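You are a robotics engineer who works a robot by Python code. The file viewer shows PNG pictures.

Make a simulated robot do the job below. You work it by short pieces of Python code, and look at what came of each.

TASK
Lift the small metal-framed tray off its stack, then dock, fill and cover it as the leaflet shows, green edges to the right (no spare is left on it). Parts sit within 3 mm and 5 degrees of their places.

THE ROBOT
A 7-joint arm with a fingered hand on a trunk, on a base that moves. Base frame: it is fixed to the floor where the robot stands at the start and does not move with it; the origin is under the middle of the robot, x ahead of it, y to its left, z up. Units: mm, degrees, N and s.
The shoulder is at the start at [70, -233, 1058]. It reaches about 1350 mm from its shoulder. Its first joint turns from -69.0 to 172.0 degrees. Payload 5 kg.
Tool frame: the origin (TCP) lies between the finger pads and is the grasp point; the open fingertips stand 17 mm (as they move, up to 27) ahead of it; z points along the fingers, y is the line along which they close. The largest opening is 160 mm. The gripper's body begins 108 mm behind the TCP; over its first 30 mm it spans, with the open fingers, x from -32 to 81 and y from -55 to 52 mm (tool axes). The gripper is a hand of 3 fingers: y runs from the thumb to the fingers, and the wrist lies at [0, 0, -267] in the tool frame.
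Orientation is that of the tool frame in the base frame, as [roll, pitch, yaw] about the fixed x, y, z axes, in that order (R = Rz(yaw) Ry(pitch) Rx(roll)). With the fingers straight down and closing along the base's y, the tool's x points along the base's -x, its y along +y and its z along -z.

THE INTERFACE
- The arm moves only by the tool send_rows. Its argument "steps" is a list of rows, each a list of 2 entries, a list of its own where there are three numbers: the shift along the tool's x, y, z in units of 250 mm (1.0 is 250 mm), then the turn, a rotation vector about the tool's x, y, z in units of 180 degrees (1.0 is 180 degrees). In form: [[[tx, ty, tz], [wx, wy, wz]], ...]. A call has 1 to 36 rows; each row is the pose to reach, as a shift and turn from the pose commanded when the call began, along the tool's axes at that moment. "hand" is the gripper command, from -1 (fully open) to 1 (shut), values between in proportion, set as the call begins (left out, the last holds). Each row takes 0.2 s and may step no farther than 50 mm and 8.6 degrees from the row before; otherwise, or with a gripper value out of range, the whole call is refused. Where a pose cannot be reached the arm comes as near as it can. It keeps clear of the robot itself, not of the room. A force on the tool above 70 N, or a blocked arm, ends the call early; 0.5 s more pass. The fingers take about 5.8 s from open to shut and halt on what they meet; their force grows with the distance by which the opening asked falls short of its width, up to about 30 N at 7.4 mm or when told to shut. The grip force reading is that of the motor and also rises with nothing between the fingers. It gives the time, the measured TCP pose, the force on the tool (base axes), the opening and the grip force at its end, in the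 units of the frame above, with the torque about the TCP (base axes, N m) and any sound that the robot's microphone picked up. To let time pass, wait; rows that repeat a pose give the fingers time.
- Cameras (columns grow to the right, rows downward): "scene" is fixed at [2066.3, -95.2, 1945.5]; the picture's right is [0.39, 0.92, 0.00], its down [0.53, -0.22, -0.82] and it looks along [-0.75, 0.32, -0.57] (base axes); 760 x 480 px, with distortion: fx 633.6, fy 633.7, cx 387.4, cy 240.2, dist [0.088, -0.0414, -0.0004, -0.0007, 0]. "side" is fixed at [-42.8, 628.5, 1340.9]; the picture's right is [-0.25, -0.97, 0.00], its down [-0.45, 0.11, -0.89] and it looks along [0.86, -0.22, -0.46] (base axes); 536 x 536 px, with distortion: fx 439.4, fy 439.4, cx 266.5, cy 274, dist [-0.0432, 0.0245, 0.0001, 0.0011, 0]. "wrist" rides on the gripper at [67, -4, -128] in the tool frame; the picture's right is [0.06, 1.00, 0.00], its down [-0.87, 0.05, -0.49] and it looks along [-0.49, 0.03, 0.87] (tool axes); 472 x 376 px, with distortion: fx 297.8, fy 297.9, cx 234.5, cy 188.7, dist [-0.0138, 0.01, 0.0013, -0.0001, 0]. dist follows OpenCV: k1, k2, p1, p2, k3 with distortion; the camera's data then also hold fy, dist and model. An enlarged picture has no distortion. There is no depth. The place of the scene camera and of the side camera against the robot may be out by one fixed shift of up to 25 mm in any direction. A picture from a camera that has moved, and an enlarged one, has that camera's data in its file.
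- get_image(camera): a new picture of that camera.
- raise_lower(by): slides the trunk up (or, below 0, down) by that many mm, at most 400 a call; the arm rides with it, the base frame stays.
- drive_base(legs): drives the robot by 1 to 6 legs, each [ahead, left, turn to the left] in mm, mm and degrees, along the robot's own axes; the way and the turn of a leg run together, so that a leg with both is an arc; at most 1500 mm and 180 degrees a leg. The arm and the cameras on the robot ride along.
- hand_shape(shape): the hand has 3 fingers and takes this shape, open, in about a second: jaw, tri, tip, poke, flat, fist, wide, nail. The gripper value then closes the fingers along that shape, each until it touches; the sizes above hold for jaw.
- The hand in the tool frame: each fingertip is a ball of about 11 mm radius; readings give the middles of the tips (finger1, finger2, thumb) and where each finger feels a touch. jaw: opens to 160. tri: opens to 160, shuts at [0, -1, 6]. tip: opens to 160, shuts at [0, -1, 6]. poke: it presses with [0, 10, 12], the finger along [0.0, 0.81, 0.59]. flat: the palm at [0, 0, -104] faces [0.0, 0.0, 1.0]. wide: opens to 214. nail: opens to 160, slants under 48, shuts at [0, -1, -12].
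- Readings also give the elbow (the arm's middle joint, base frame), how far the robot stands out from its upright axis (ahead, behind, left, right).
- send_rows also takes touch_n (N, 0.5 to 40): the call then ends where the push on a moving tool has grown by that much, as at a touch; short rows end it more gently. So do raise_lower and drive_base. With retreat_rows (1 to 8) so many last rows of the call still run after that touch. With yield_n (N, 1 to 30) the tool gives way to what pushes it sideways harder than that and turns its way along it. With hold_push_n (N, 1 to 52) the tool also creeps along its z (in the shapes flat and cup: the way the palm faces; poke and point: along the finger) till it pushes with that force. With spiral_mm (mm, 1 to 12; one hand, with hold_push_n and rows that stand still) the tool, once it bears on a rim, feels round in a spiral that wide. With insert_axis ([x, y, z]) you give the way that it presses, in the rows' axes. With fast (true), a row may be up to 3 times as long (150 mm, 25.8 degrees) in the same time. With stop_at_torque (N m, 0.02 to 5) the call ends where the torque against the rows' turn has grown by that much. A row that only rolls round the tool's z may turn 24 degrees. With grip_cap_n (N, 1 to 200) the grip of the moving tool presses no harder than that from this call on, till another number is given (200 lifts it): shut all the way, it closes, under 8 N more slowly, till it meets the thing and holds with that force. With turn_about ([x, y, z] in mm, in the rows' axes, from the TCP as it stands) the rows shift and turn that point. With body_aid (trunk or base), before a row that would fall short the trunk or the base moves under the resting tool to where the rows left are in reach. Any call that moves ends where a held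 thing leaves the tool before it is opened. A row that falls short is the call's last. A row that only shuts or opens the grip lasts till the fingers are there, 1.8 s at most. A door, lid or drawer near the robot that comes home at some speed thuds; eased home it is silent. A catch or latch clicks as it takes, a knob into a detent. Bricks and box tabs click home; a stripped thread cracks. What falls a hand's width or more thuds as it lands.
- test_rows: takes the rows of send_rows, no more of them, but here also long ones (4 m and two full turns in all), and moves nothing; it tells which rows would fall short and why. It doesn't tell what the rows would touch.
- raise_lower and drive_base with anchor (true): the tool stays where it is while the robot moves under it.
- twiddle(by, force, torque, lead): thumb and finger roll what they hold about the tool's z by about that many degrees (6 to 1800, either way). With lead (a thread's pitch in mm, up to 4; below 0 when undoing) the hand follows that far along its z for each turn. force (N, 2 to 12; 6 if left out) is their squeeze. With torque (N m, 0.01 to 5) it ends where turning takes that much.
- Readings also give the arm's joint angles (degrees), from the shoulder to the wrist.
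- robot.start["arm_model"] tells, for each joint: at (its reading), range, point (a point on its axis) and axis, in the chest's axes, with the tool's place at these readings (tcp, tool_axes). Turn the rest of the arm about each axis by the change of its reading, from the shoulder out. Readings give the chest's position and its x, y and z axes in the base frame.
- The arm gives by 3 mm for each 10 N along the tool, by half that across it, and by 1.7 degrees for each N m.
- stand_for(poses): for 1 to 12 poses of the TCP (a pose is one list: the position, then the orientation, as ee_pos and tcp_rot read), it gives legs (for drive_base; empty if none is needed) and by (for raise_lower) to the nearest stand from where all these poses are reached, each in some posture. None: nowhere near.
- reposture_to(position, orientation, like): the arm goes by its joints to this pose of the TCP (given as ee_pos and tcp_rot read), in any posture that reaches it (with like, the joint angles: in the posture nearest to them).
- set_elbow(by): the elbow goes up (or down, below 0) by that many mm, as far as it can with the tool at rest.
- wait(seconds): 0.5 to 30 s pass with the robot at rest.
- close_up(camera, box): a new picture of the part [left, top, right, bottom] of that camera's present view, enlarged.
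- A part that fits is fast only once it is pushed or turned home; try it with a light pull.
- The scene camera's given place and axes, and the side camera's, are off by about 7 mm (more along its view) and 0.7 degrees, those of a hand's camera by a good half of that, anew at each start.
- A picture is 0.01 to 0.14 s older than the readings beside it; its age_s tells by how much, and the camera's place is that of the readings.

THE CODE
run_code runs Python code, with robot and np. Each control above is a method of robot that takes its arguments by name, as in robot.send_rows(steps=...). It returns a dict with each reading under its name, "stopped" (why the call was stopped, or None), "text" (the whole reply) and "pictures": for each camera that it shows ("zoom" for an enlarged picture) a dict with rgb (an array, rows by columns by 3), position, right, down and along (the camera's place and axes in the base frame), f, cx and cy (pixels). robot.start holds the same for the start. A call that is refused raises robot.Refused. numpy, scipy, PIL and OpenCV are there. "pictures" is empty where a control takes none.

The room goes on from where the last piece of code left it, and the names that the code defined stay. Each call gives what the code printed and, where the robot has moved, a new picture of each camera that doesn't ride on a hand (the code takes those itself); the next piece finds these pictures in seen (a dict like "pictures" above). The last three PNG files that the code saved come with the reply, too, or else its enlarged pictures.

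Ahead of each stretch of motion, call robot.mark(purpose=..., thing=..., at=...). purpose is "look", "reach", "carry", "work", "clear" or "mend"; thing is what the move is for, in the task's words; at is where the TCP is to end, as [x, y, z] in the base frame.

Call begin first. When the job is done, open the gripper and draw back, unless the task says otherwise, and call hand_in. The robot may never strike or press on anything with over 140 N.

Request:
begin()

```text
The code runs in /workdir/runs/start0.
time_s: 0.0
ee_pos: [692.9, 9.9, 1105.0]
tcp_rot: [-180.0, -0.1, 180.0]
wrist_force: [0.0, -0.1, -0.1]
torque: [0.01, -0.04, 0.06]
gripper_width: 160.0
gripper_force: 0.1
shape: jaw
fingertips: [[14.9, 90.0, 6.8], [-15.0, 89.2, 6.8], [-0.3, -91.5, 5.1]]
joint angles: [136.9, 16.5, -107.9, 95.5, -83.7, 43.9, 74.2]
elbow: [453.6, -356.4, 1451.5]
trunk travel left (down, up): [-448.0, 492.0]
robot x, y, heading: [-0.5, 1.1, 0.4]
stands out: [756.0, 280.0, 280.0, 447.0]
chest position: [5.3, -2.8, 1058.0]
chest axes: [[1.0, 0.0, -0.0042], [0.0, 1.0, 0.0023], [0.0042, -0.0023, 1.0]]
at 0 s; pictures: scene, side
```

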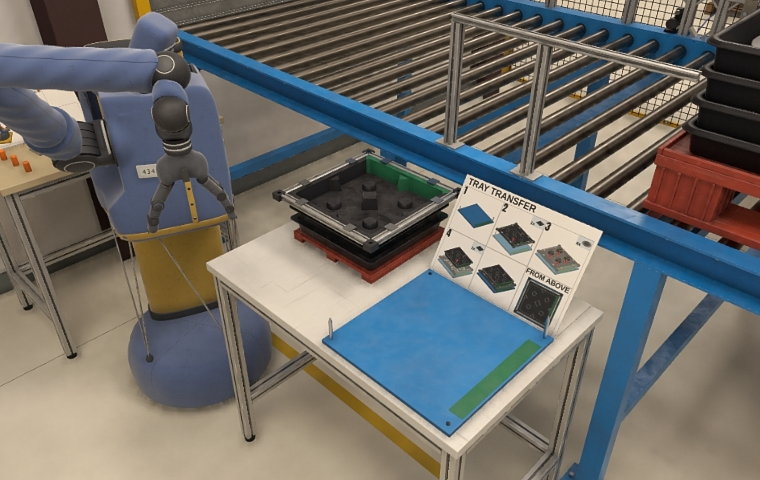

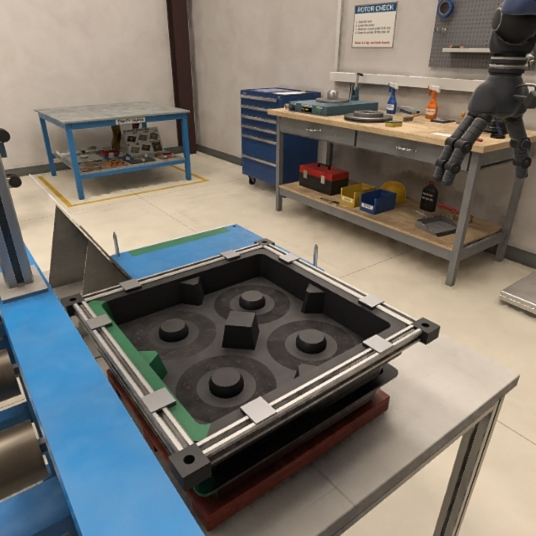

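```python
from PIL import Image
import cv2
def save(p,name):
    Image.fromarray(p['rgb']).save(name)
r=robot.close_up(camera='scene',box=[425,165,615,345]); print(r['text']); z1=r['pictures']['zoom']; save(z1,'leaf.png'); print(z1['rgb'].shape)
r=robot.close_up(camera='scene',box=[265,135,475,295]); z2=r['pictures']['zoom']; save(z2,'stack.png')
r=robot.get_image(camera='wrist'); save(r['pictures']['wrist'],'w.png'); print({k:v for k,v in r['pictures']['wrist'].items() if k!='rgb'})
print({k:v for k,v in robot.start.items() if k not in('pictures','text')})
```

```text
2.67 times; it has an f, cx and cy of its own
(479, 760, 3)
{'position': array([ 628. ,    6.1, 1233.9]), 'right': array([-6.210e-02,  9.981e-01, -1.000e-04]), 'down': array([0.8699, 0.0542, 0.4903]), 'along': array([ 0.4893,  0.0304, -0.8715]), 'f': 297.8, 'cx': 234.5, 'cy': 188.7, 'fy': 297.9, 'dist': array([-0.0138,  0.01  ,  0.0013, -0.0001,  0.    ]), 'model': 'radial', 'age_s': 0.028}
{'stopped': None, 'time_s': 0.0, 'ee_pos': [692.9, 9.9, 1105.0], 'tcp_rot': [-180.0, -0.1, 180.0], 'wrist_force': [0.0, -0.1, -0.1], 'torque': [0.01, -0.04, 0.06], 'gripper_width': 160.0, 'gripper_force': 0.1, 'shape': 'jaw', 'fingertips': [[14.9, 90.0, 6.8], [-15.0, 89.2, 6.8], [-0.3, -91.5, 5.1]], 'joint angles': [136.9, 16.5, -107.9, 95.5, -83.7, 43.9, 74.2], 'elbow': [453.6, -356.4, 1451.5], 'trunk travel left (down, up)': [-448.0, 492.0], 'robot x, y, heading': [-0.5, 1.1, 0.4], 'stands out': [756.0, 280.0, 280.0, 447.0], 'chest position': [5.3, -2.8, 1058.0], 'chest axes': [[1.0, 0.0, -0.0042], [0.0, 1.0, 0.0023], [0.0042, -0.0023, 1.0]], 'arm_model': {'at': [136.93, 16.51, -107.91, 95.49, -83.7, 43.91, 74.18], 'range': [[-66.0, 170.0], [-23.0, 147.0], [-147.0, 147.0], [2.0, 144.0], [-84.0, 84.0], [-115.0, 115.0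], [-172.0, 172.0]], 'point': [[65.6, -142.9, 1.1], [65.6, -230.8, 1.3], [175.4, -278.4, 119.9], [447.1, -355.2, 396.1], [619.4, 34.2, 388.5], [682.7, 16.1, 321.1], [683.2, 15.9, 266.1]], 'axis': [[0.0, -1.0, 0.0023], [0.7334, -0.0015, -0.6798], [0.6518, -0.2827, 0.7038], [-0.6384, 0.2965, 0.7103], [0.688, -0.194, 0.6993], [0.273, 0.962, -0.0016], [0.0073, -0.0038, -1.0]], 'slides': [False, False, False, False, False, False, False], 'tcp': [684.7, 15.1, 54.4], 'tool_axes': [[-1.0, 0.0004, -0.0073], [0.0004, 1.0, -0.0038], [0.0073, -0.0038, -1.0]]}}
at 0 s; pictures: leaf.png, stack.png, w.png
```

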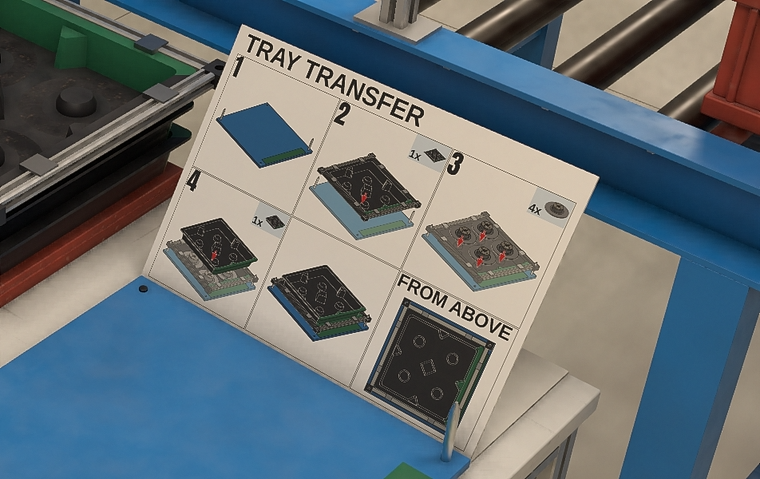

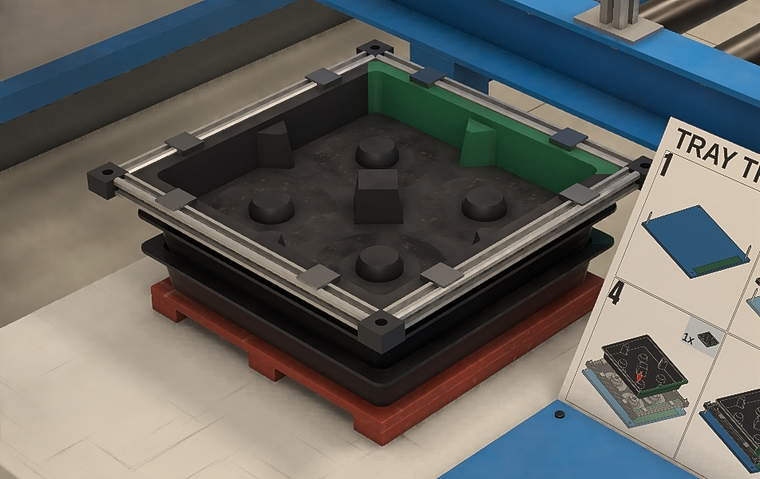

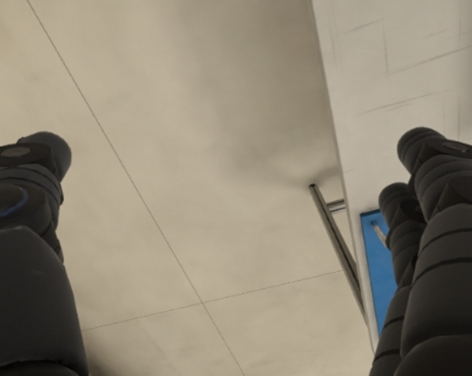

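```python
def zoom(cam,box,name=None):
    r=robot.close_up(camera=cam,box=box); p=r['pictures']['zoom']
    if name: save(p,name)
    return p
a=zoom('scene',[455,180,555,260],'a.png')
b=zoom('scene',[510,215,610,295],'b.png')
c=zoom('scene',[430,230,530,300],'c.png')
```

```text
at 0 s; pictures: a.png, b.png, c.png
```

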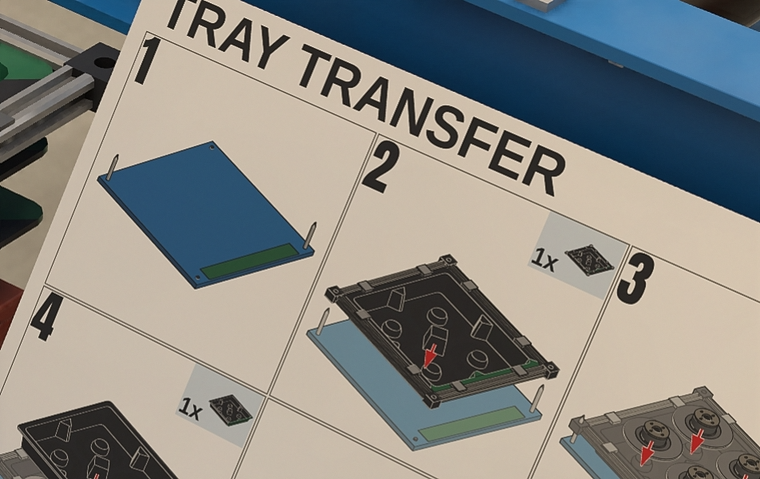

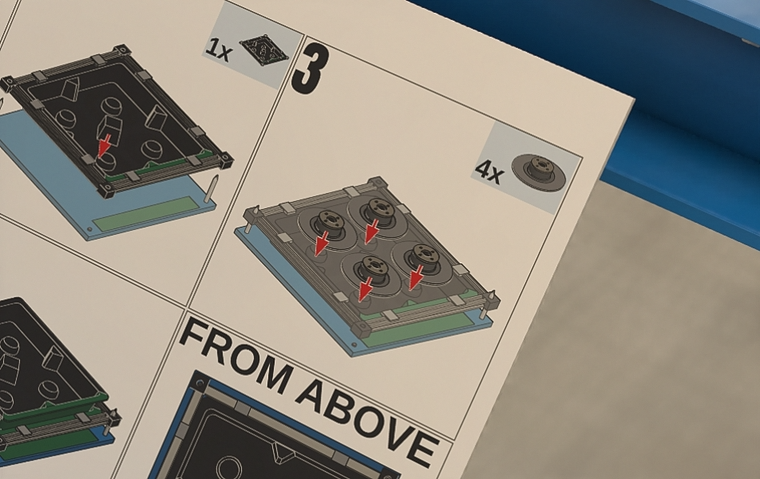

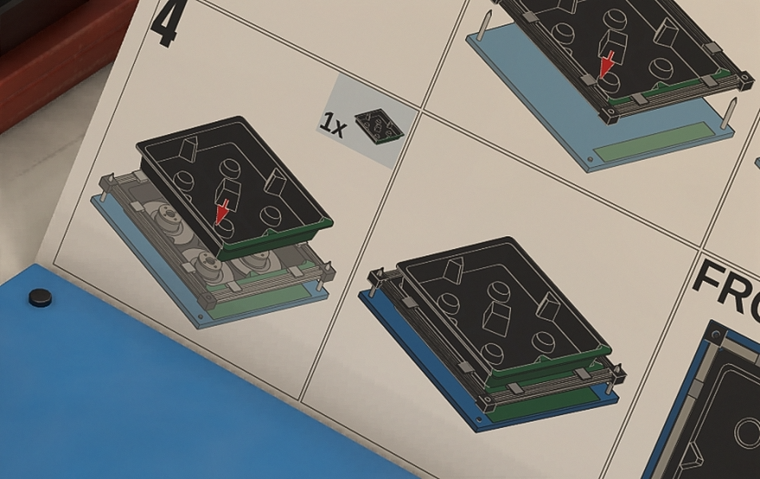

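```python
a=zoom('scene',[490,260,590,335],'a.png')
b=zoom('side',[40,220,460,536],'b.png')
c=zoom('side',[170,330,420,536],'c.png')
```

```text
at 0 s; pictures: a.png, b.png, c.png
```

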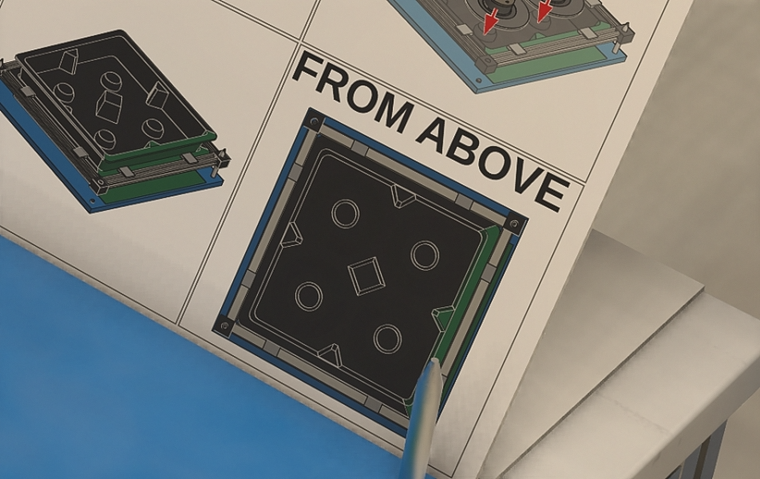

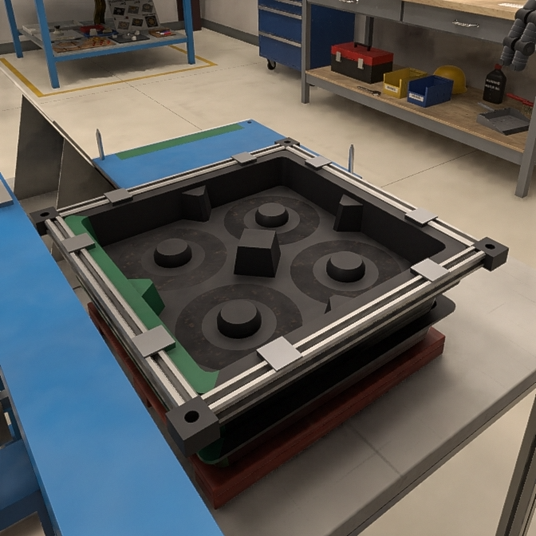

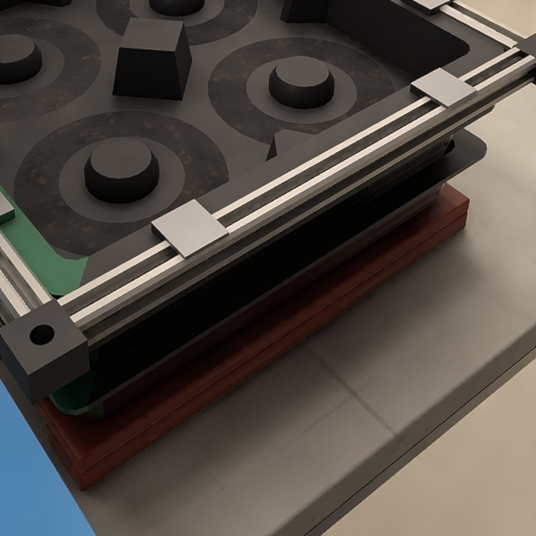

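```python
from scipy.spatial.transform import Rotation as Rot
from scipy.optimize import least_squares
S0=robot.start['pictures']
for k in S0: print(k,{a:b for a,b in S0[k].items() if a!='rgb'})
def camR(p): return np.array([p['right'],p['down'],p['along']],float)
def K_(p): return np.array([[p['f'],0,p['cx']],[0,p.get('fy',p['f']),p['cy']],[0,0,1.]])
def D_(p): return np.array(p.get('dist',np.zeros(5)),float)
def ray(p,uv):
    n=cv2.undistortPoints(np.array([[uv]],float),K_(p),D_(p))[0,0]
    d=camR(p).T@np.array([n[0],n[1],1.]); return np.array(p['position'],float),d/np.linalg.norm(d)
def proj(p,X):
    X=np.atleast_2d(np.array(X,float)); c=(X-np.array(p['position']))@camR(p).T
    return cv2.projectPoints(c,np.zeros(3),np.zeros(3),K_(p),D_(p))[0][:,0]
def onz(p,uv,z):
    o,d=ray(p,uv); return o+d*(z-o[2])/d[2]
def tri(*obs):
    A=np.zeros((3,3));b=np.zeros(3);rs=[ray(p,uv) for p,uv in obs]
    for o,d in rs:
        M=np.eye(3)-np.outer(d,d);A+=M;b+=M@o
    X=np.linalg.solve(A,b)
    return X.round(1),[round(float(np.linalg.norm(np.cross(X-o,d))),1) for o,d in rs]
sc,sd=S0['scene'],S0['side']
for n,a,b in [('A',(277.5,193),(427,325)),('B',(368.5,151.5),(189,459)),('C',(458,190),(75,299)),('D',(370.5,242),(264,241.5)),('pin1',(330,318),(316,244)),('pin2',(549,315),(114.5,232)),('post',(369.5,195),(240,318)),('tabcorner',(207,263),(519,376))]:
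    print(n,tri((sc,a),(sd,b)))
zd=zoom('scene',[310,255,570,445],'a.png')
zs=zoom('side',[90,200,340,320],'b.png')
print({a:b for a,b in zd.items() if a!='rgb'})
```

```text
scene {'position': array([2066.3,  -95.2, 1945.5]), 'right': array([0.3916, 0.9201, 0.    ]), 'down': array([ 0.528 , -0.2247, -0.819 ]), 'along': array([-0.7536,  0.3207, -0.5738]), 'f': 633.6, 'cx': 387.4, 'cy': 240.2, 'fy': 633.7, 'dist': array([ 0.088 , -0.0414, -0.0004, -0.0007,  0.    ]), 'model': 'radial', 'age_s': 0.049}
wrist {'position': array([ 628. ,    6.1, 1233.9]), 'right': array([-6.210e-02,  9.981e-01, -1.000e-04]), 'down': array([0.8699, 0.0542, 0.4903]), 'along': array([ 0.4893,  0.0304, -0.8715]), 'f': 297.8, 'cx': 234.5, 'cy': 188.7, 'fy': 297.9, 'dist': array([-0.0138,  0.01  ,  0.0013, -0.0001,  0.    ]), 'model': 'radial', 'age_s': 0.028}
side {'position': array([ -42.8,  628.5, 1340.9]), 'right': array([-0.2459, -0.9693,  0.    ]), 'down': array([-0.4461,  0.1132, -0.8878]), 'along': array([ 0.8605, -0.2183, -0.4602]), 'f': 439.4, 'cx': 266.5, 'cy': 274.0, 'fy': 439.4, 'dist': array([-0.0432,  0.0245,  0.0001,  0.0011,  0.    ]), 'model': 'radial', 'age_s': 0.037}
A (array([432.9, 249.5, 967.8]), [6.6, 6.6])
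B (array([272.2, 615.1, 964.3]), [15.3, 15.3])
C (array([619.1, 766.9, 972.9]), [15.1, 15.1])
D (array([782.6, 413.6, 974.5]), [10.7, 10.7])
pin1 (array([933.6, 241.1, 888.3]), [7.6, 7.6])
pin2 (array([1129.7,  748.6,  890.5]), [10.2, 10.2])
post (array([529.8, 513.4, 958.1]), [12.8, 12.8])
tabcorner (array([457.5,   7.7, 795.1]), [3.5, 3.5])
{'position': array([2066.3,  -95.2, 1945.5]), 'right': array([0.3916, 0.9201, 0.    ]), 'down': array([ 0.528 , -0.2247, -0.819 ]), 'along': array([-0.7536,  0.3207, -0.5738]), 'f': 1612.0, 'cx': 247.4, 'cy': -37.5, 'age_s': 0.049}
at 0 s; pictures: a.png, b.png
```

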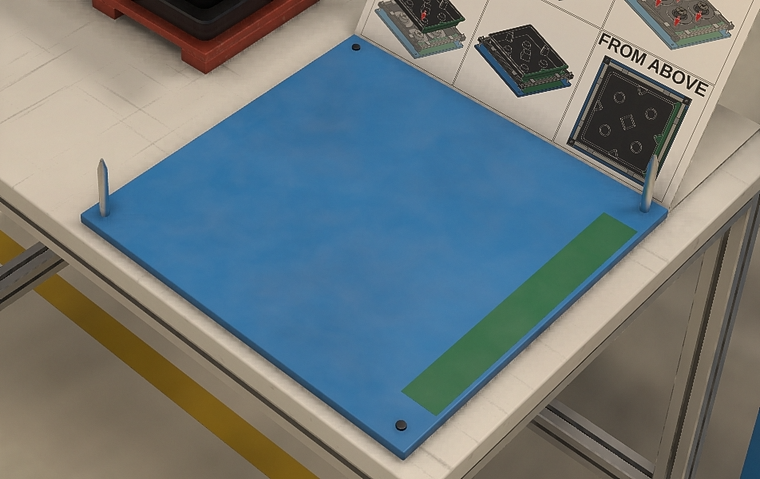

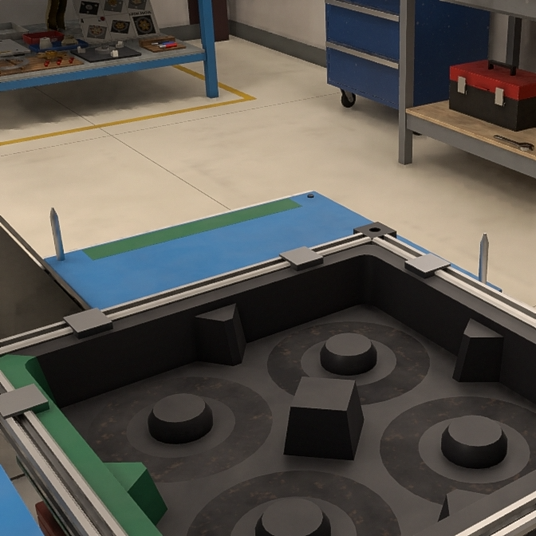

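```python
Z={}
Z['s1']=zoom('scene',[265,140,391,220],'a.png')
Z['s2']=zoom('scene',[345,175,471,255],'b.png')
Z['s3']=zoom('scene',[130,165,256,245],'c.png')
```

```text
at 0 s; pictures: a.png, b.png, c.png
```

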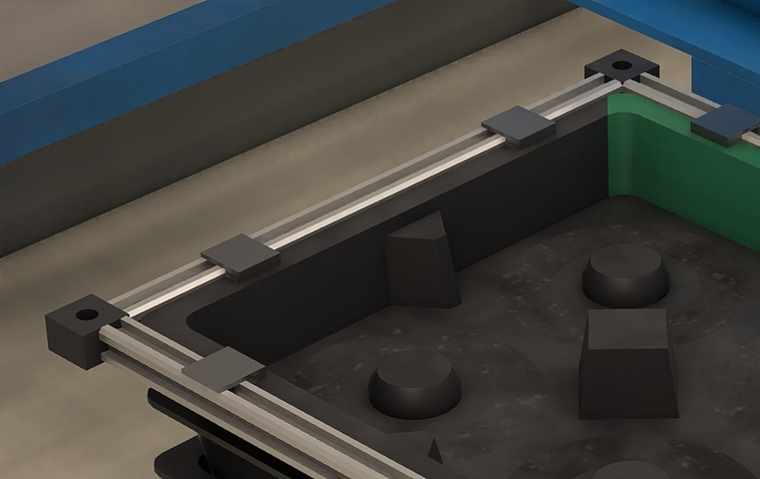

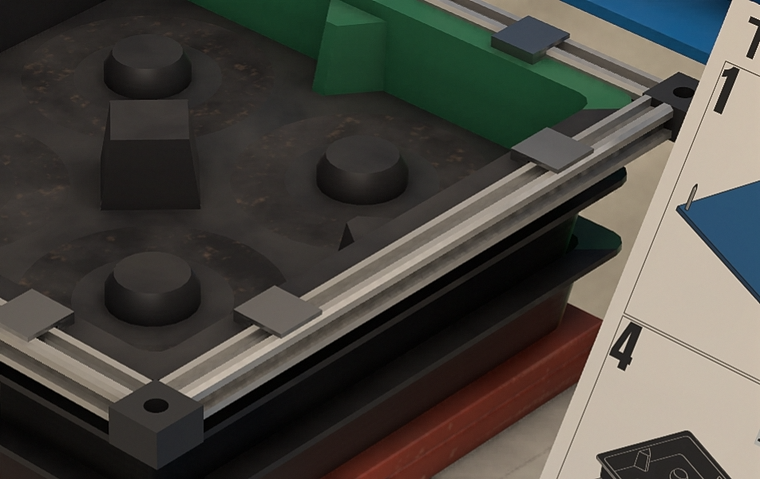

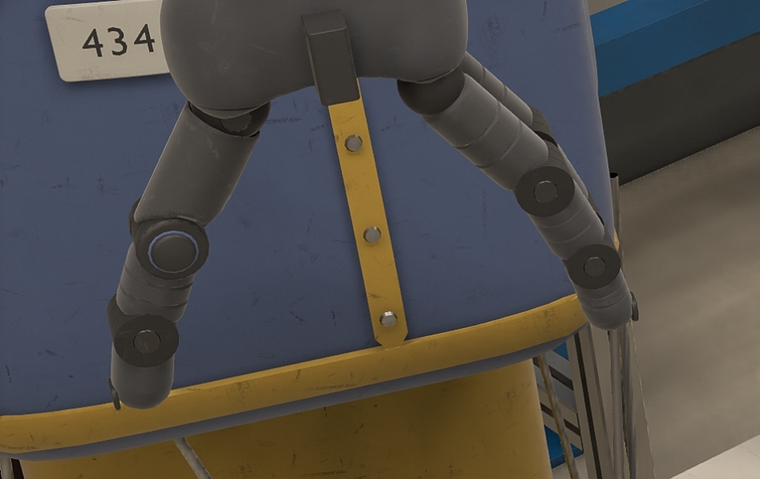

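```python
Z['d1']=zoom('side',[425,90,536,201],'a.png')
Z['d2']=zoom('side',[150,270,340,460],'b.png')
Z['d3']=zoom('side',[235,215,335,315],'c.png')
```

```text
at 0 s; pictures: a.png, b.png, c.png
```

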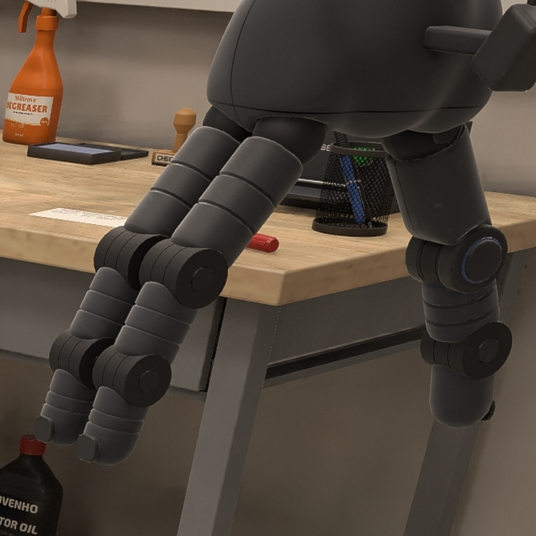

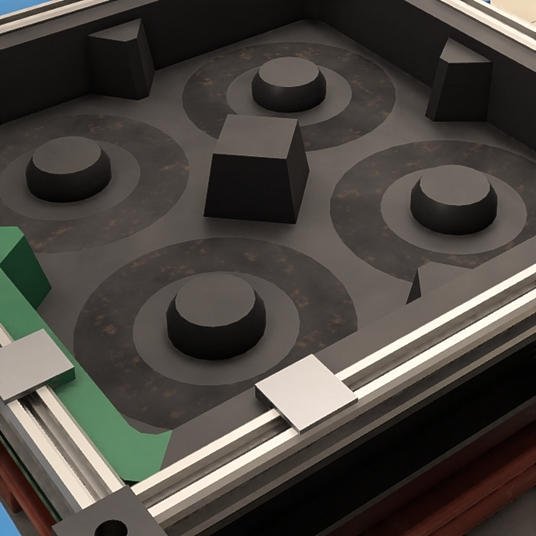

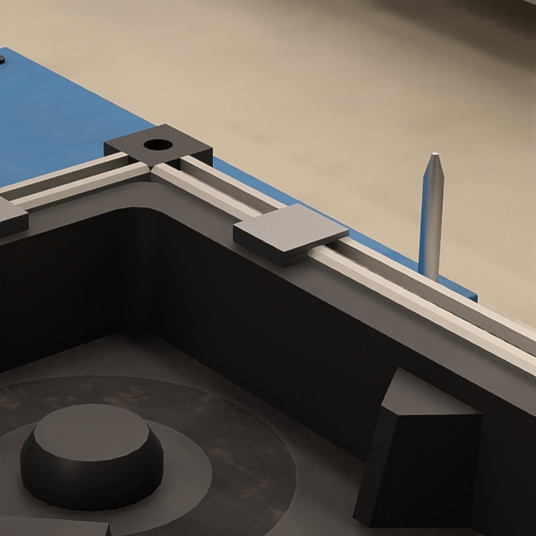

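```python
Z['d4']=zoom('side',[55,220,155,320],'a.png')
Z['d5']=zoom('side',[405,290,535,420],'b.png')
Z['d6']=zoom('side',[140,425,250,535],'c.png')
```

```text
at 0 s; pictures: a.png, b.png, c.png
```

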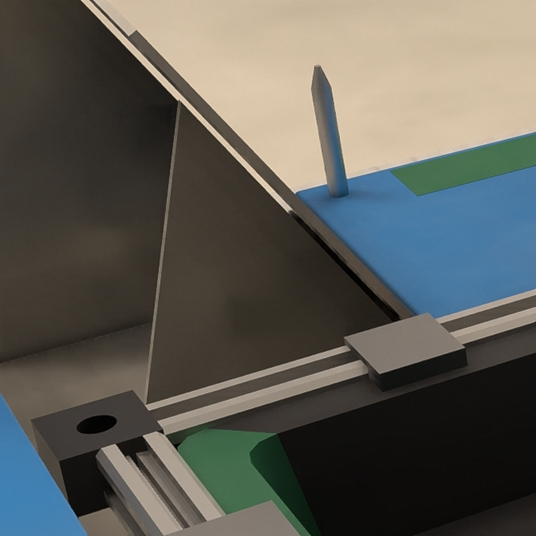

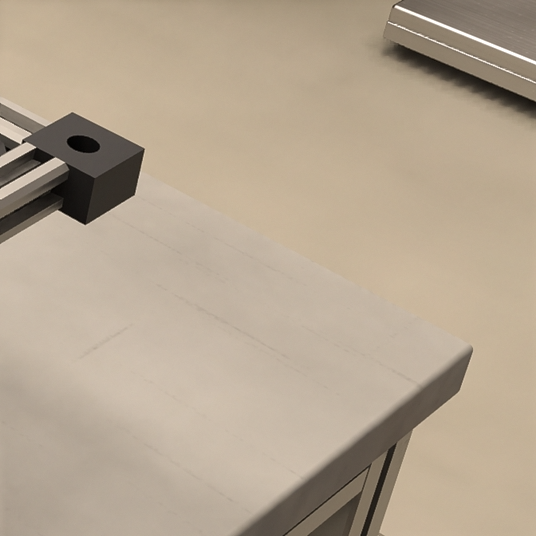

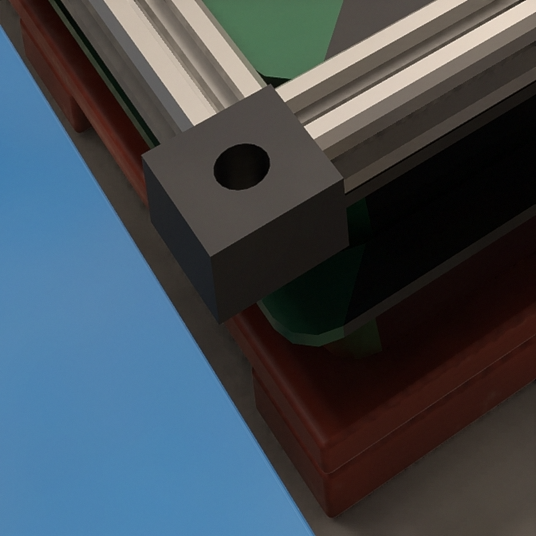

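```python
Z['s4']=zoom('scene',[290,270,416,350],'a.png')
Z['s5']=zoom('scene',[485,285,611,365],'b.png')
Z['s6']=zoom('scene',[390,385,516,465],'c.png')
```

```text
at 0 s; pictures: a.png, b.png, c.png
```

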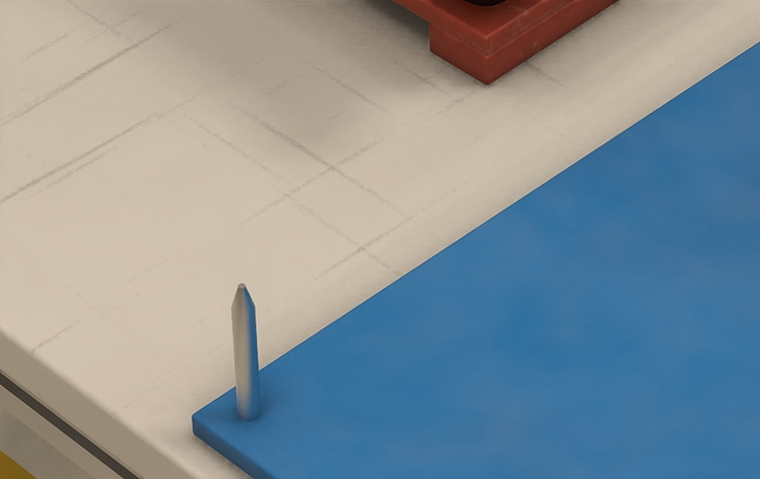

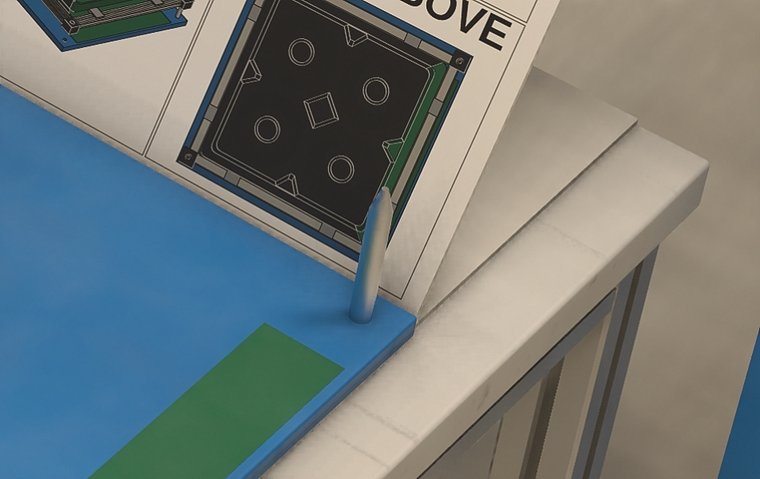

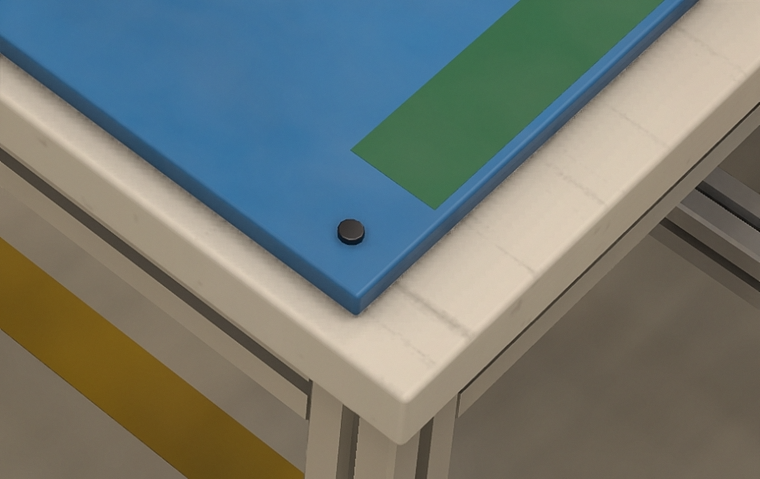

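```python
def Rz(a): return Rot.from_euler('z',a,degrees=True).as_matrix()
def RT(r): return Rot.from_euler('xyz',r['tcp_rot'],degrees=True).as_matrix()
def corr(p,c):
    q=dict(p); R=Rot.from_rotvec(np.radians(c[3:6])).as_matrix()
    q['position']=np.array(p['position'])+c[:3]
    for k in('right','down','along'): q[k]=R@np.array(p[k])
    return q
st=robot.start
tips0=np.array(st['ee_pos'])+np.array(st['fingertips'])@RT(st).T
P0=dict(tx=527,ty=511,tz=968,ta=24,h=192,p=25,pz=-10,q=32,fz=-50,b=72,bz=-30,dx=1030,dy=495,dz=810,da=24,ph=75)
names=list(P0)
def pts(P):
    T=lambda u,v,w:np.array([P['tx'],P['ty'],P['tz']])+Rz(P['ta'])@np.array([u,v,w])
    Dk=lambda u,v,w:np.array([P['dx'],P['dy'],P['dz']])+Rz(P['da'])@np.array([u,v,w])
    h,p,q,b=P['h'],P['p'],P['q'],P['b']
    o={}
    for n,(u,v) in dict(A=(-1,-1),B=(-1,1),C=(1,1),D=(1,-1)).items():
        o[n]=T(u*h,v*h,0); o['b'+n]=T(u*b,v*b,P['bz'])
    for n,(u,v) in dict(E=(1,0),N=(0,1),W=(-1,0),S=(0,-1)).items():
        o['t'+n]=T(u*p,v*p,P['pz']); o['f'+n]=T(u*q,v*q,P['fz'])
    o['p1t']=Dk(-h,-h,P['ph']);o['p1b']=Dk(-h,-h,0);o['p2t']=Dk(h,h,P['ph']);o['p2b']=Dk(h,h,0);o['scr']=Dk(h,-h,4);o['scr2']=Dk(-h,h,4)
    o['f1'],o['f2'],o['th']=tips0
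    return o
OBS=[('s1','A',87,314.5),('s1','B',622,65.5),('s1','tW',588.5,309.5),('s1','tN',665.5,309.5),('s1','tE',668,348),('s1','tS',588,348),('s1','fS',579,418),('s1','fE',678.5,418),
('s2','C',684,92),('s2','D',156,405.5),('s2','bD',152,274),('s2','bC',362,155),('s2','bB',148,52),('s1','bA',414,369),
('d2','tE',229,114.5),('d2','tS',297.5,119),('d2','tW',287,158),('d2','tN',212,153),('d2','fN',204,216),('d2','fW',295,223),
('d2','bD',288.5,71),('d2','bC',66.5,155),('d2','bA',455,185),('d2','bB',215,298),
('d3','D',157.5,144.5),('d3','p1t',435.5,154),('d4','C',97,424),('d4','p2t',317.5,66.5),('d4','p2b',338,193),('d5','A',83,144),('d6','B',242,166),
('s4','p1t',241.5,286),('s4','p1b',248.5,414),('s5','p2t',385,188),('s5','p2b',360,316),
('s3','th',142,380),('s3','f2',607,305),('d1','th',460,400),('d1','f1',112,440),('d1','f2',64,420)]
def res(x,show=False):
    P=dict(zip(names,x[12:]));o=pts(P);out=[]
    for im,n,u,v in OBS:
        c=x[:6] if im[0]=='s' else x[6:12]
        e=proj(corr(Z[im],c),o[n])[0]-(u,v)
        if show: print(im,n,e.round(1))
        out+=list(e/(4 if n in('th','f1','f2') else 1))
    out+=list(x[:3]/15)+list(x[3:6]/.5)+list(x[6:9]/15)+list(x[9:12]/.5)
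    return np.array(out)
s=least_squares(res,np.r_[np.zeros(12),[P0[n] for n in names]])
res(s.x,True); CS,CD=s.x[:6],s.x[6:12]; P=dict(zip(names,s.x[12:]))
cov=np.linalg.inv(s.jac.T@s.jac); sg=np.sqrt(np.diag(cov))
print(CS.round(2),CD.round(2)); print({k:(round(v,1),round(e,1)) for (k,v),e in zip(P.items(),sg[12:])})
```

```text
s1 A [-0.2  0.3]
s1 B [-0.1 -0.2]
s1 tW [-0.1  0. ]
s1 tN [ 0.3 -0.9]
s1 tE [-0.6  0.2]
s1 tS [0.7 1.2]
s1 fS [0.3 0.8]
s1 fE [-0.1 -0.5]
s2 C [0.1 0.5]
s2 D [-0.1  0. ]
s2 bD [ 0.2 -1.2]
s2 bC [ 0.6 -0.5]
s2 bB [-0.7 -0.2]
s1 bA [0.  0.3]
d2 tE [-1.1 -0.8]
d2 tS [ 0.1 -0.2]
d2 tW [-0.9  0.4]
d2 tN [ 0.8 -0.2]
d2 fN [-0.1 -0.4]
d2 fW [0.3 0.1]
d2 bD [0.2 0.7]
d2 bC [ 0.4 -0.3]
d2 bA [-0.4 -0.2]
d2 bB [0.3 1.4]
d3 D [ 0.5 -0.1]
d3 p1t [-0.4 -0.2]
d4 C [-0.2 -0.2]
d4 p2t [-0.5 -0.5]
d4 p2b [0.7 0.7]
d5 A [0. 0.]
d6 B [ 0.  -0.1]
s4 p1t [-0.3  0.3]
s4 p1b [ 0.3 -0.4]
s5 p2t [0.  0.6]
s5 p2b [-0.1 -0.5]
s3 th [ 0.4 -1. ]
s3 f2 [-0.9  0.5]
d1 th [-0.7  0.1]
d1 f1 [-3.5 -0.2]
d1 f2 [3.2 1.2]
[ 1.14 12.5  -7.96  0.51  0.27 -0.47] [  3.68   8.93 -18.93  -0.14  -0.16   0.23]
{'tx': (np.float64(518.6), np.float64(3.3)), 'ty': (np.float64(538.7), np.float64(3.3)), 'tz': (np.float64(967.0), np.float64(1.2)), 'ta': (np.float64(23.5), np.float64(0.3)), 'h': (np.float64(192.4), np.float64(1.1)), 'p': (np.float64(28.0), np.float64(0.3)), 'pz': (np.float64(-12.0), np.float64(0.3)), 'q': (np.float64(35.6), np.float64(0.4)), 'fz': (np.float64(-49.7), np.float64(0.5)), 'b': (np.float64(77.2), np.float64(0.5)), 'bz': (np.float64(-34.4), np.float64(0.3)), 'dx': (np.float64(1026.1), np.float64(3.2)), 'dy': (np.float64(518.8), np.float64(3.7)), 'dz': (np.float64(810.9), np.float64(2.0)), 'da': (np.float64(22.5), np.float64(0.3)), 'ph': (np.float64(71.9), np.float64(0.6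))}
at 0 s; pictures: none, as the robot has not moved
```

```python
scC,sdC=corr(sc,CS),corr(sd,CD)
TA=22.5
def uv(X): return (Rz(-TA)@np.array(X,float)).round(0)
def xy(U): return (Rz(TA)@np.array(U,float))
print('stack',uv([P['tx'],P['ty'],P['tz']]),'dock',uv([P['dx'],P['dy'],P['dz']]))
print('table corner',uv(tri((scC,(207,263)),(corr(Z['d5'],CD),(472,347)))[0]))
for n,p in dict(FL=(207,263),FR=(457,452),BR=(603,312)).items(): print(n,uv(onz(scC,p,801)))
print('leg foot',uv(onz(scC,(250,439),0)))
for n,a,b in [('leafTR',(603,232),(33,176)),('leafTL',(468,175),(55,206)),('rail post base',(530,172),(20,285))]:
    t=tri((scC,a),(sdC,b)); print(n,uv(t[0]),t[1])
print('leaf BL',uv(onz(scC,(429,270),803)),'BR',uv(onz(scC,(555,338),803)))
for p in [(500,298),(536,313),(530,278),(450,285),(279,210)]: print('floor',p,uv(onz(sdC,p,0)),onz(sdC,p,0).round())
print('other table foot',uv(onz(scC,(72,356),0)))
for z in (900,950,1000): print(z,'post1',uv(onz(scC,(452,143),z)),'post2',uv(onz(scC,(530,172),z)),'rail edge',uv(onz(scC,(400,143),z)),uv(onz(sdC,(200,530),z)),uv(onz(sdC,(60,305),z)))
def tool_R(psi):
    y=np.array([np.cos(np.radians(psi)),np.sin(np.radians(psi)),0]);z=np.array([0,0,-1.]);return np.column_stack([np.cross(y,z),y,z])
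def eul(R): return Rot.from_matrix(R).as_euler('xyz',degrees=True).tolist()
poses=[list(xy([685,299,940]))+eul(tool_R(158.5)),list(xy([1146,87,835]))+eul(tool_R(67.5)),list(xy([608,376,900]))+eul(tool_R(158.5)),list(xy([1223,164,850]))+eul(tool_R(158.5)),list(xy([685,299,1050]))+eul(tool_R(158.5))]
print(robot.stand_for(poses=[[float(a) for a in p] for p in poses])['text'])
a=zoom('side',[0,120,180,330],'a.png'); b=zoom('scene',[0,0,380,420],'b.png')
```

```text
stack [685. 299. 967.] dock [1147.   87.  811.]
table corner [ 432. -136.  797.]
FL [ 438. -138.  801.]
FR [1392. -141.  801.]
BR [1391.  487.  801.]
leg foot [ 467. -113.    0.]
leafTR [1355.  444. 1061.] [3.7, 3.7]
leafTL [ 947.  461. 1081.] [24.2, 24.2]
rail post base [1011.  590. 1000.] [56.4, 56.4]
leaf BL [935. 297. 803.] BR [1355.  306.  803.]
floor (500, 298) [ 1189. -1870.     0.] [ 1814. -1272.     0.]
floor (536, 313) [  978. -1872.     0.] [ 1620. -1355.     0.]
floor (530, 278) [ 1205. -2284.     0.] [ 1987. -1649.     0.]
floor (450, 285) [ 1464. -1771.     0.] [ 2031. -1076.     0.]
floor (279, 210) [ 3239. -1786.     0.] [3676. -410.    0.]
other table foot [-413. -370.    0.]
900 post1 [567. 845. 900.] post2 [900. 857. 900.] rail edge [430. 710. 900.] [461. 498. 900.] [993. 500. 900.]
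950 post1 [631. 763. 950.] post2 [947. 773. 950.] rail edge [500. 634. 950.] [431. 511. 950.] [900. 512. 950.]
1000 post1 [ 694.  680. 1000.] post2 [ 994.  690. 1000.] rail edge [ 570.  558. 1000.] [ 401.  523. 1000.] [ 807.  524. 1000.]
legs: [[75.0, 150.0, 0.0], [0.0, 0.0, 60.0]]
by: 0.0
at 0 s; pictures: scene, side, a.png, b.png
```

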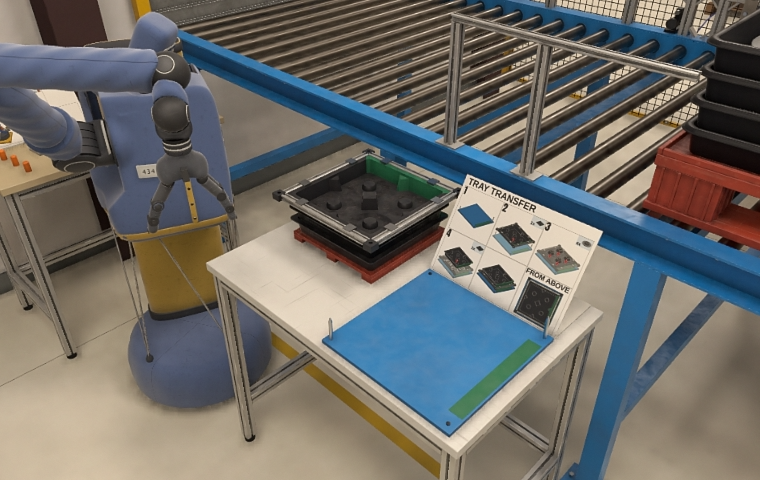

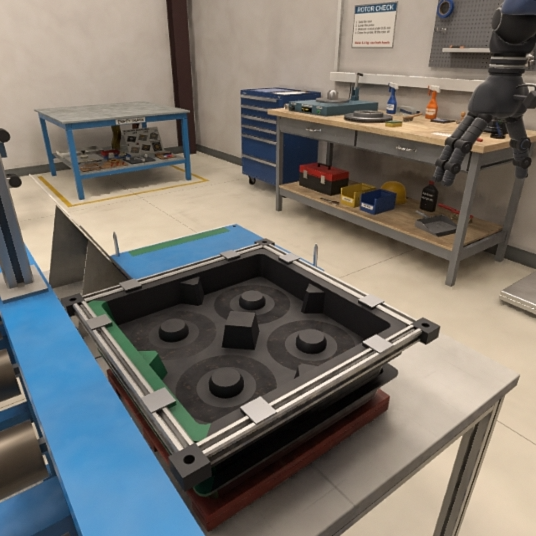

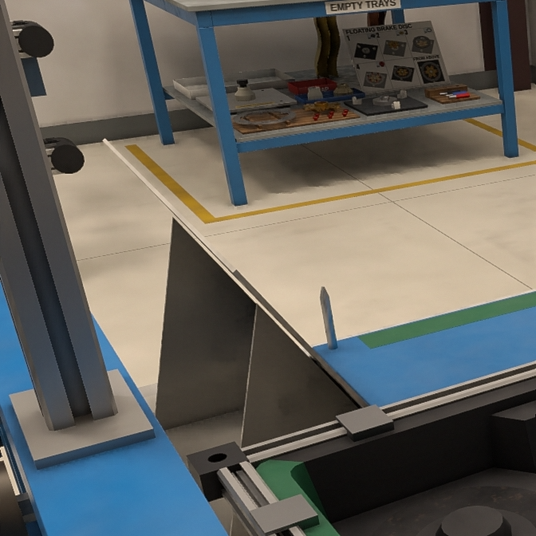

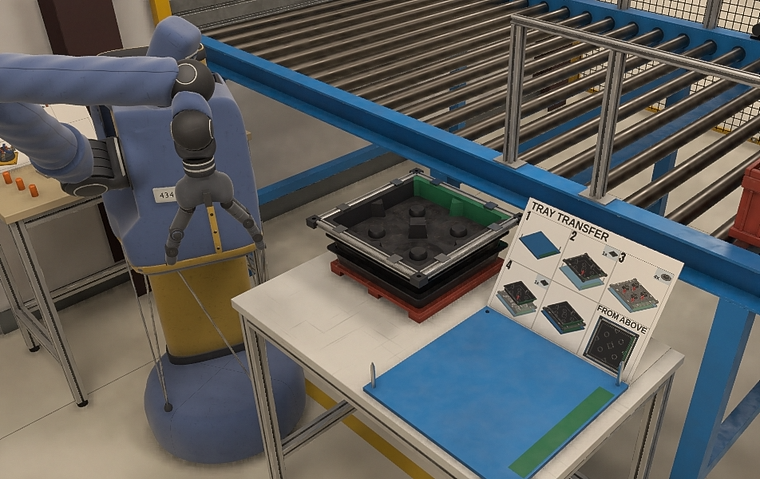

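```python
AM=robot.start['arm_model']
at=np.array(AM['at']);rng=np.array(AM['range']);PT=np.array(AM['point']);AX=np.array(AM['axis']);AX/=np.linalg.norm(AX,axis=1)[:,None]
def fk(q):
    R=np.eye(3);t=np.zeros(3);el=None
    for i in range(7):
        if i==3: el=R@PT[3]+t
        Ri=Rot.from_rotvec(AX[i]*np.radians(q[i]-at[i])).as_matrix()
        t=t+R@(PT[i]-Ri@PT[i]);R=R@Ri
    return R@np.array(AM['tcp'])+t,R@np.array(AM['tool_axes']).T,el
def ik(p,R,q0,w=0.02):
    def f(q):
        a,b,_=fk(q)
        return np.r_[a-p,np.degrees(Rot.from_matrix(b@R.T).as_rotvec())*5,(q-q0)*w]
    s=least_squares(f,np.clip(q0,rng[:,0]+.01,rng[:,1]-.01),bounds=(rng[:,0],rng[:,1]));return s.x,np.linalg.norm(s.fun[:6])
for c,h in [((90,110),52),((130,20),55)]:
    print(c,h,'uv',uv([*c,0]),'hand',uv(np.r_[c,0]+Rz(h)@np.array([693,10,1105.])))
    q=at.copy()
    for U,psi in [([685,299,940],158.5),([760,130,1000],130),([1146,87,960],67.5),([1146,87,835],67.5),([608,222,900],112),([1070,10,850],112),([608,376,900],112),([1223,164,850],112),([1223,164,960],112)]:
        p=Rz(-h)@(xy(U)-np.r_[c,1058])-[5,-3,0];q,e=ik(p,Rz(-h)@tool_R(psi),q);print(U,psi,q.round(),round(e,1),uv(np.r_[c,1058]+Rz(h)@fk(q)[2]))
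```

```text
(90, 110) 52 uv [125.  67.   0.] hand [ 723.  417. 1105.]
[685, 299, 940] 158.5 [ 129.   30. -108.  122.  -74.   30.   74.] 0.0 [ 763. -123. 1373.]
[760, 130, 1000] 130 [ 139.   47. -114.  124.  -84.   35.   83.] 0.0 [ 727. -305. 1360.]
[1146, 87, 960] 67.5 [ 126.   36. -133.   67.  -84.   34.   96.] 0.0 [ 790. -172. 1320.]
[1146, 87, 835] 67.5 [ 119.   39. -132.   72.  -76.   28.  103.] 0.0 [ 814. -193. 1260.]
[608, 222, 900] 112 [ 133.   34. -110.  138.  -67.   27.  133.] 0.0 [ 753. -169. 1380.]
[1070, 10, 850] 112 [ 132.   47. -143.   91.  -70.   28.   65.] 0.0 [ 764. -290. 1309.]
[608, 376, 900] 112 [ 130.   18. -111.  122.  -63.   28.  133.] 0.0 [ 733.  -16. 1403.]
[1223, 164, 850] 112 [ 116.   23. -147.   51.  -68.   47.   55.] 0.0 [ 817.  -34. 1262.]
[1223, 164, 960] 112 [ 117.   18. -147.   38.  -84.   53.   39.] 0.7 [ 803.    7. 1280.]
(130, 20) 55 uv [128. -31.   0.] hand [ 707.  350. 1105.]
[685, 299, 940] 158.5 [ 127.   23. -109.  113.  -73.   30.   75.] 0.0 [ 769. -122. 1374.]
[760, 130, 1000] 130 [ 135.   41. -111.  119.  -83.   34.   89.] 0.0 [ 763. -306. 1369.]
[1146, 87, 960] 67.5 [ 124.   32. -132.   63.  -84.   36.  100.] 0.0 [ 807. -195. 1318.]
[1146, 87, 835] 67.5 [ 117.   36. -130.   70.  -76.   29.  107.] 0.0 [ 833. -216. 1257.]
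[608, 222, 900] 112 [ 128.   28. -108.  130.  -69.   27.  135.] 0.0 [ 774. -162. 1372.]
[1070, 10, 850] 112 [ 129.   44. -139.   89.  -71.   28.   71.] 0.0 [ 796. -320. 1305.]
[608, 376, 900] 112 [ 126.   13. -109.  112.  -67.   29.  132.] 0.0 [ 740.  -22. 1377.]
[1223, 164, 850] 112 [ 113.   18. -147.   43.  -70.   50.   56.] 0.1 [ 821.  -48. 1241.]
[1223, 164, 960] 112 [ 115.   15. -147.   33.  -84.   54.   42.] 7.9 [ 803.  -21. 1265.]
at 0 s; pictures: none, as the robot has not moved
```

```python
for cu,hu,dz in [((400,-470),70,0),((520,-470),78,0),((620,-480),85,0),((620,-480),85,80)]:
    c=xy([*cu,0])[:2];h=hu+TA
    print(cu,hu,dz,'xy',c.round(),h,'hand',uv(np.r_[c,0]+Rz(h)@np.array([693,10,1105.])))
    q=at.copy()
    for U,psi in [([685,299,940],158.5),([760,130,1000],130),([1146,87,960],67.5),([1146,87,835],67.5),([608,222,900],190),([1070,10,850],190),([608,376,900],190),([608,376,1000],190),([1223,164,850],190),([1223,164,960],190)]:
        p=Rz(-h)@(xy(U)-np.r_[c,1058+dz])-[5,-3,0];q,e=ik(p,Rz(-h)@tool_R(psi),q);print(U,psi,q.round(),round(e,1),uv(np.r_[c,1058+dz]+Rz(h)@fk(q)[2]))
```

```text
(400, -470) 70 0 xy [ 549. -281.] 92.5 hand [ 628.  185. 1105.]
[685, 299, 940] 158.5 [ 122.   15. -114.   86.  -78.   32.   92.] 0.0 [ 903.  -78. 1342.]
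[760, 130, 1000] 130 [ 130.   32. -109.  109.  -83.   33.  125.] 0.0 [1024. -217. 1369.]
[1146, 87, 960] 67.5 [ 136.   48. -135.   88.  -84.   29.  145.] 0.0 [1114. -350. 1329.]
[1146, 87, 835] 67.5 [ 129.   51. -135.   93.  -75.   23.  150.] 0.0 [1140. -342. 1273.]
[608, 222, 900] 190 [ 130.   12. -123.  102.  -59.   34.   81.] 0.0 [ 866. -106. 1406.]
[1070, 10, 850] 190 [ 142.   52. -147.  110.  -69.   23.   40.] 0.0 [1128. -407. 1327.]
[608, 376, 900] 190 [ 122.    1. -124.   74.  -67.   40.   64.] 0.0 [ 787.  -24. 1343.]
[608, 376, 1000] 190 [ 128.   -1. -126.   69.  -71.   48.   59.] 0.0 [ 756.  -49. 1392.]
[1223, 164, 850] 190 [ 127.   39. -147.   73.  -68.   35.   19.] 0.0 [1088. -250. 1304.]
[1223, 164, 960] 190 [ 132.   36. -147.   68.  -77.   41.   12.] 0.0 [1061. -251. 1348.]
(520, -470) 78 0 xy [ 660. -235.] 100.5 hand [ 654.  210. 1105.]
[685, 299, 940] 158.5 [ 122.   16. -111.   91.  -78.   31.  104.] 0.0 [ 979.  -20. 1343.]
[760, 130, 1000] 130 [ 130.   33. -105.  115.  -83.   33.  141.] 0.0 [1105. -136. 1370.]
[1146, 87, 960] 67.5 [ 147.   55. -139.  105.  -84.   28.  161.] 0.0 [1239. -340. 1331.]
[1146, 87, 835] 67.5 [ 138.   58. -141.  109.  -75.   20.  166.] 0.0 [1261. -324. 1278.]
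[608, 222, 900] 190 [ 133.   10. -124.  105.  -54.   35.   94.] 0.0 [ 912.  -55. 1426.]
[1070, 10, 850] 190 [ 149.   59. -147.  124.  -73.   21.   55.] 0.0 [1256. -369. 1310.]
[608, 376, 900] 190 [ 123.    3. -124.   79.  -65.   39.   75.] 0.0 [ 854.   17. 1353.]
[608, 376, 1000] 190 [ 130.    1. -124.   74.  -70.   47.   70.] 0.0 [ 830.  -14. 1403.]
[1223, 164, 850] 190 [ 136.   50. -147.   92.  -71.   27.   33.] 0.0 [1227. -264. 1309.]
[1223, 164, 960] 190 [ 142.   47. -147.   88.  -78.   33.   28.] 0.0 [1202. -275. 1358.]
(620, -480) 85 0 xy [ 756. -206.] 107.5 hand [ 670.  211. 1105.]
[685, 299, 940] 158.5 [ 122.   16. -110.   92.  -79.   30.  112.] 0.0 [1021.   24. 1340.]
[760, 130, 1000] 130 [ 129.   31. -103.  117.  -82.   34.  151.] 0.0 [1147.  -68. 1371.]
[1146, 87, 960] 67.5 [ 153.   58. -142.  114.  -84.   30.  172.] 8.3 [1331. -307. 1332.]
[1146, 87, 835] 67.5 [ 135.   66. -130.  116.  -84.   18.  172.] 19.2 [1373. -284. 1222.]
[608, 222, 900] 190 [ 128.   11. -117.  103.  -63.   32.   98.] 0.0 [ 969.    7. 1389.]
[1070, 10, 850] 190 [ 142.   65. -132.  133.  -82.   19.   69.] 0.0 [1368. -300. 1250.]
[608, 376, 900] 190 [ 120.    4. -118.   76.  -72.   35.   78.] 0.0 [ 906.   58. 1327.]
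[608, 376, 1000] 190 [ 126.    2. -119.   71.  -77.   43.   72.] 0.0 [ 883.   29. 1378.]
[1223, 164, 850] 190 [ 138.   59. -140.  103.  -78.   21.   43.] 0.0 [1343. -250. 1271.]
[1223, 164, 960] 190 [ 147.   55. -142.   99.  -84.   28.   39.] 0.0 [1318. -263. 1331.]
(620, -480) 85 80 xy [ 756. -206.] 107.5 hand [ 670.  211. 1105.]
[685, 299, 940] 158.5 [ 117.   17. -111.   94.  -75.   25.  115.] 0.0 [1029.   46. 1376.]
[760, 130, 1000] 130 [ 124.   32. -105.  120.  -79.   27.  155.] 0.0 [1154.  -41. 1410.]
[1146, 87, 960] 67.5 [ 143.   63. -135.  116.  -84.   22.  172.] 16.9 [1360. -291. 1343.]
[1146, 87, 835] 67.5 [ 117.   70. -117.  117.  -84.    9.  172.] 19.0 [1388. -275. 1227.]
[608, 222, 900] 190 [ 115.   13. -109.  103.  -71.   21.   97.] 0.0 [ 993.   61. 1367.]
[1070, 10, 850] 190 [ 122.   69. -118.  133.  -84.    9.   69.] 0.0 [1385. -278. 1247.]
[608, 376, 900] 190 [ 110.    7. -109.   76.  -78.   23.   76.] 0.0 [ 931.   93. 1319.]
[608, 376, 1000] 190 [ 116.    6. -108.   73.  -83.   29.   73.] 0.0 [ 919.   73. 1374.]
[1223, 164, 850] 190 [ 119.   65. -121.  102.  -83.   11.   42.] 0.0 [1371. -239. 1251.]
[1223, 164, 960] 190 [ 137.   60. -134.  101.  -84.   21.   41.] 0.0 [1347. -251. 1343.]
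at 0 s; pictures: none, as the robot has not moved
```

```python
c=xy([480,-470,0])[:2];h=74+TA
x0,y0,h0=robot.start['robot x, y, heading']
th=np.radians(h-h0);d=Rz(-h0)[:2,:2]@(c-[x0,y0])
V=lambda t:np.array([[np.sin(t),-(1-np.cos(t))],[1-np.cos(t),np.sin(t)]])/th
al=np.linalg.solve(V(th),d);print(al,np.degrees(th))
print([round(float(np.linalg.norm(V(th*t)@al-xy([435,-138,0])[:2]))) for t in np.linspace(0,1,11)])
def show(r):
    print({k:r.get(k) for k in('stopped','time_s','ee_pos','tcp_rot','wrist_force','torque','gripper_width','gripper_force','fingertips','joint angles')})
endp=np.r_[c,0]+Rz(h)@np.array([693,5,1105.])
robot.mark(purpose='reach',thing='metal-framed tray',at=endp.round().tolist())
r=robot.drive_base(legs=[[float(al[0]),float(al[1]),float(np.degrees(th))]]);print(r['text']);last=r
W1=robot.get_image(camera='wrist')['pictures']['wrist'];save(W1,'w.png')
```

```text
[ 254.21513532 -714.62787825] 96.10000000000001
[456, 437, 418, 399, 381, 366, 353, 343, 337, 336, 339]
time_s: 4.3
ee_pos: [542.9, 436.3, 1105.5]
tcp_rot: [179.9, -0.1, -84.3]
wrist_force: [-0.6, 0.3, -0.4]
torque: [-0.03, 0.01, 0.0]
gripper_width: 160.1
gripper_force: 0.0
shape: jaw
fingertips: [[14.5, 90.1, 6.2], [-14.9, 90.2, 5.9], [-0.3, -91.5, 5.1]]
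joint angles: [136.9, 16.5, -107.8, 95.5, -83.7, 44.0, 74.2]
elbow: [931.8, 232.8, 1451.7]
trunk travel left (down, up): [-448.0, 492.0]
robot x, y, heading: [625.2, -255.9, 95.6]
stands out: [756.0, 280.0, 280.0, 448.0]
chest position: [624.8, -247.4, 1056.8]
chest axes: [[-0.1, 0.995, -0.0048], [-0.995, -0.1, 0.0034], [0.0029, 0.0051, 1.0]]
cut short: leg 1
at 4 s; pictures: scene, side, w.png
```

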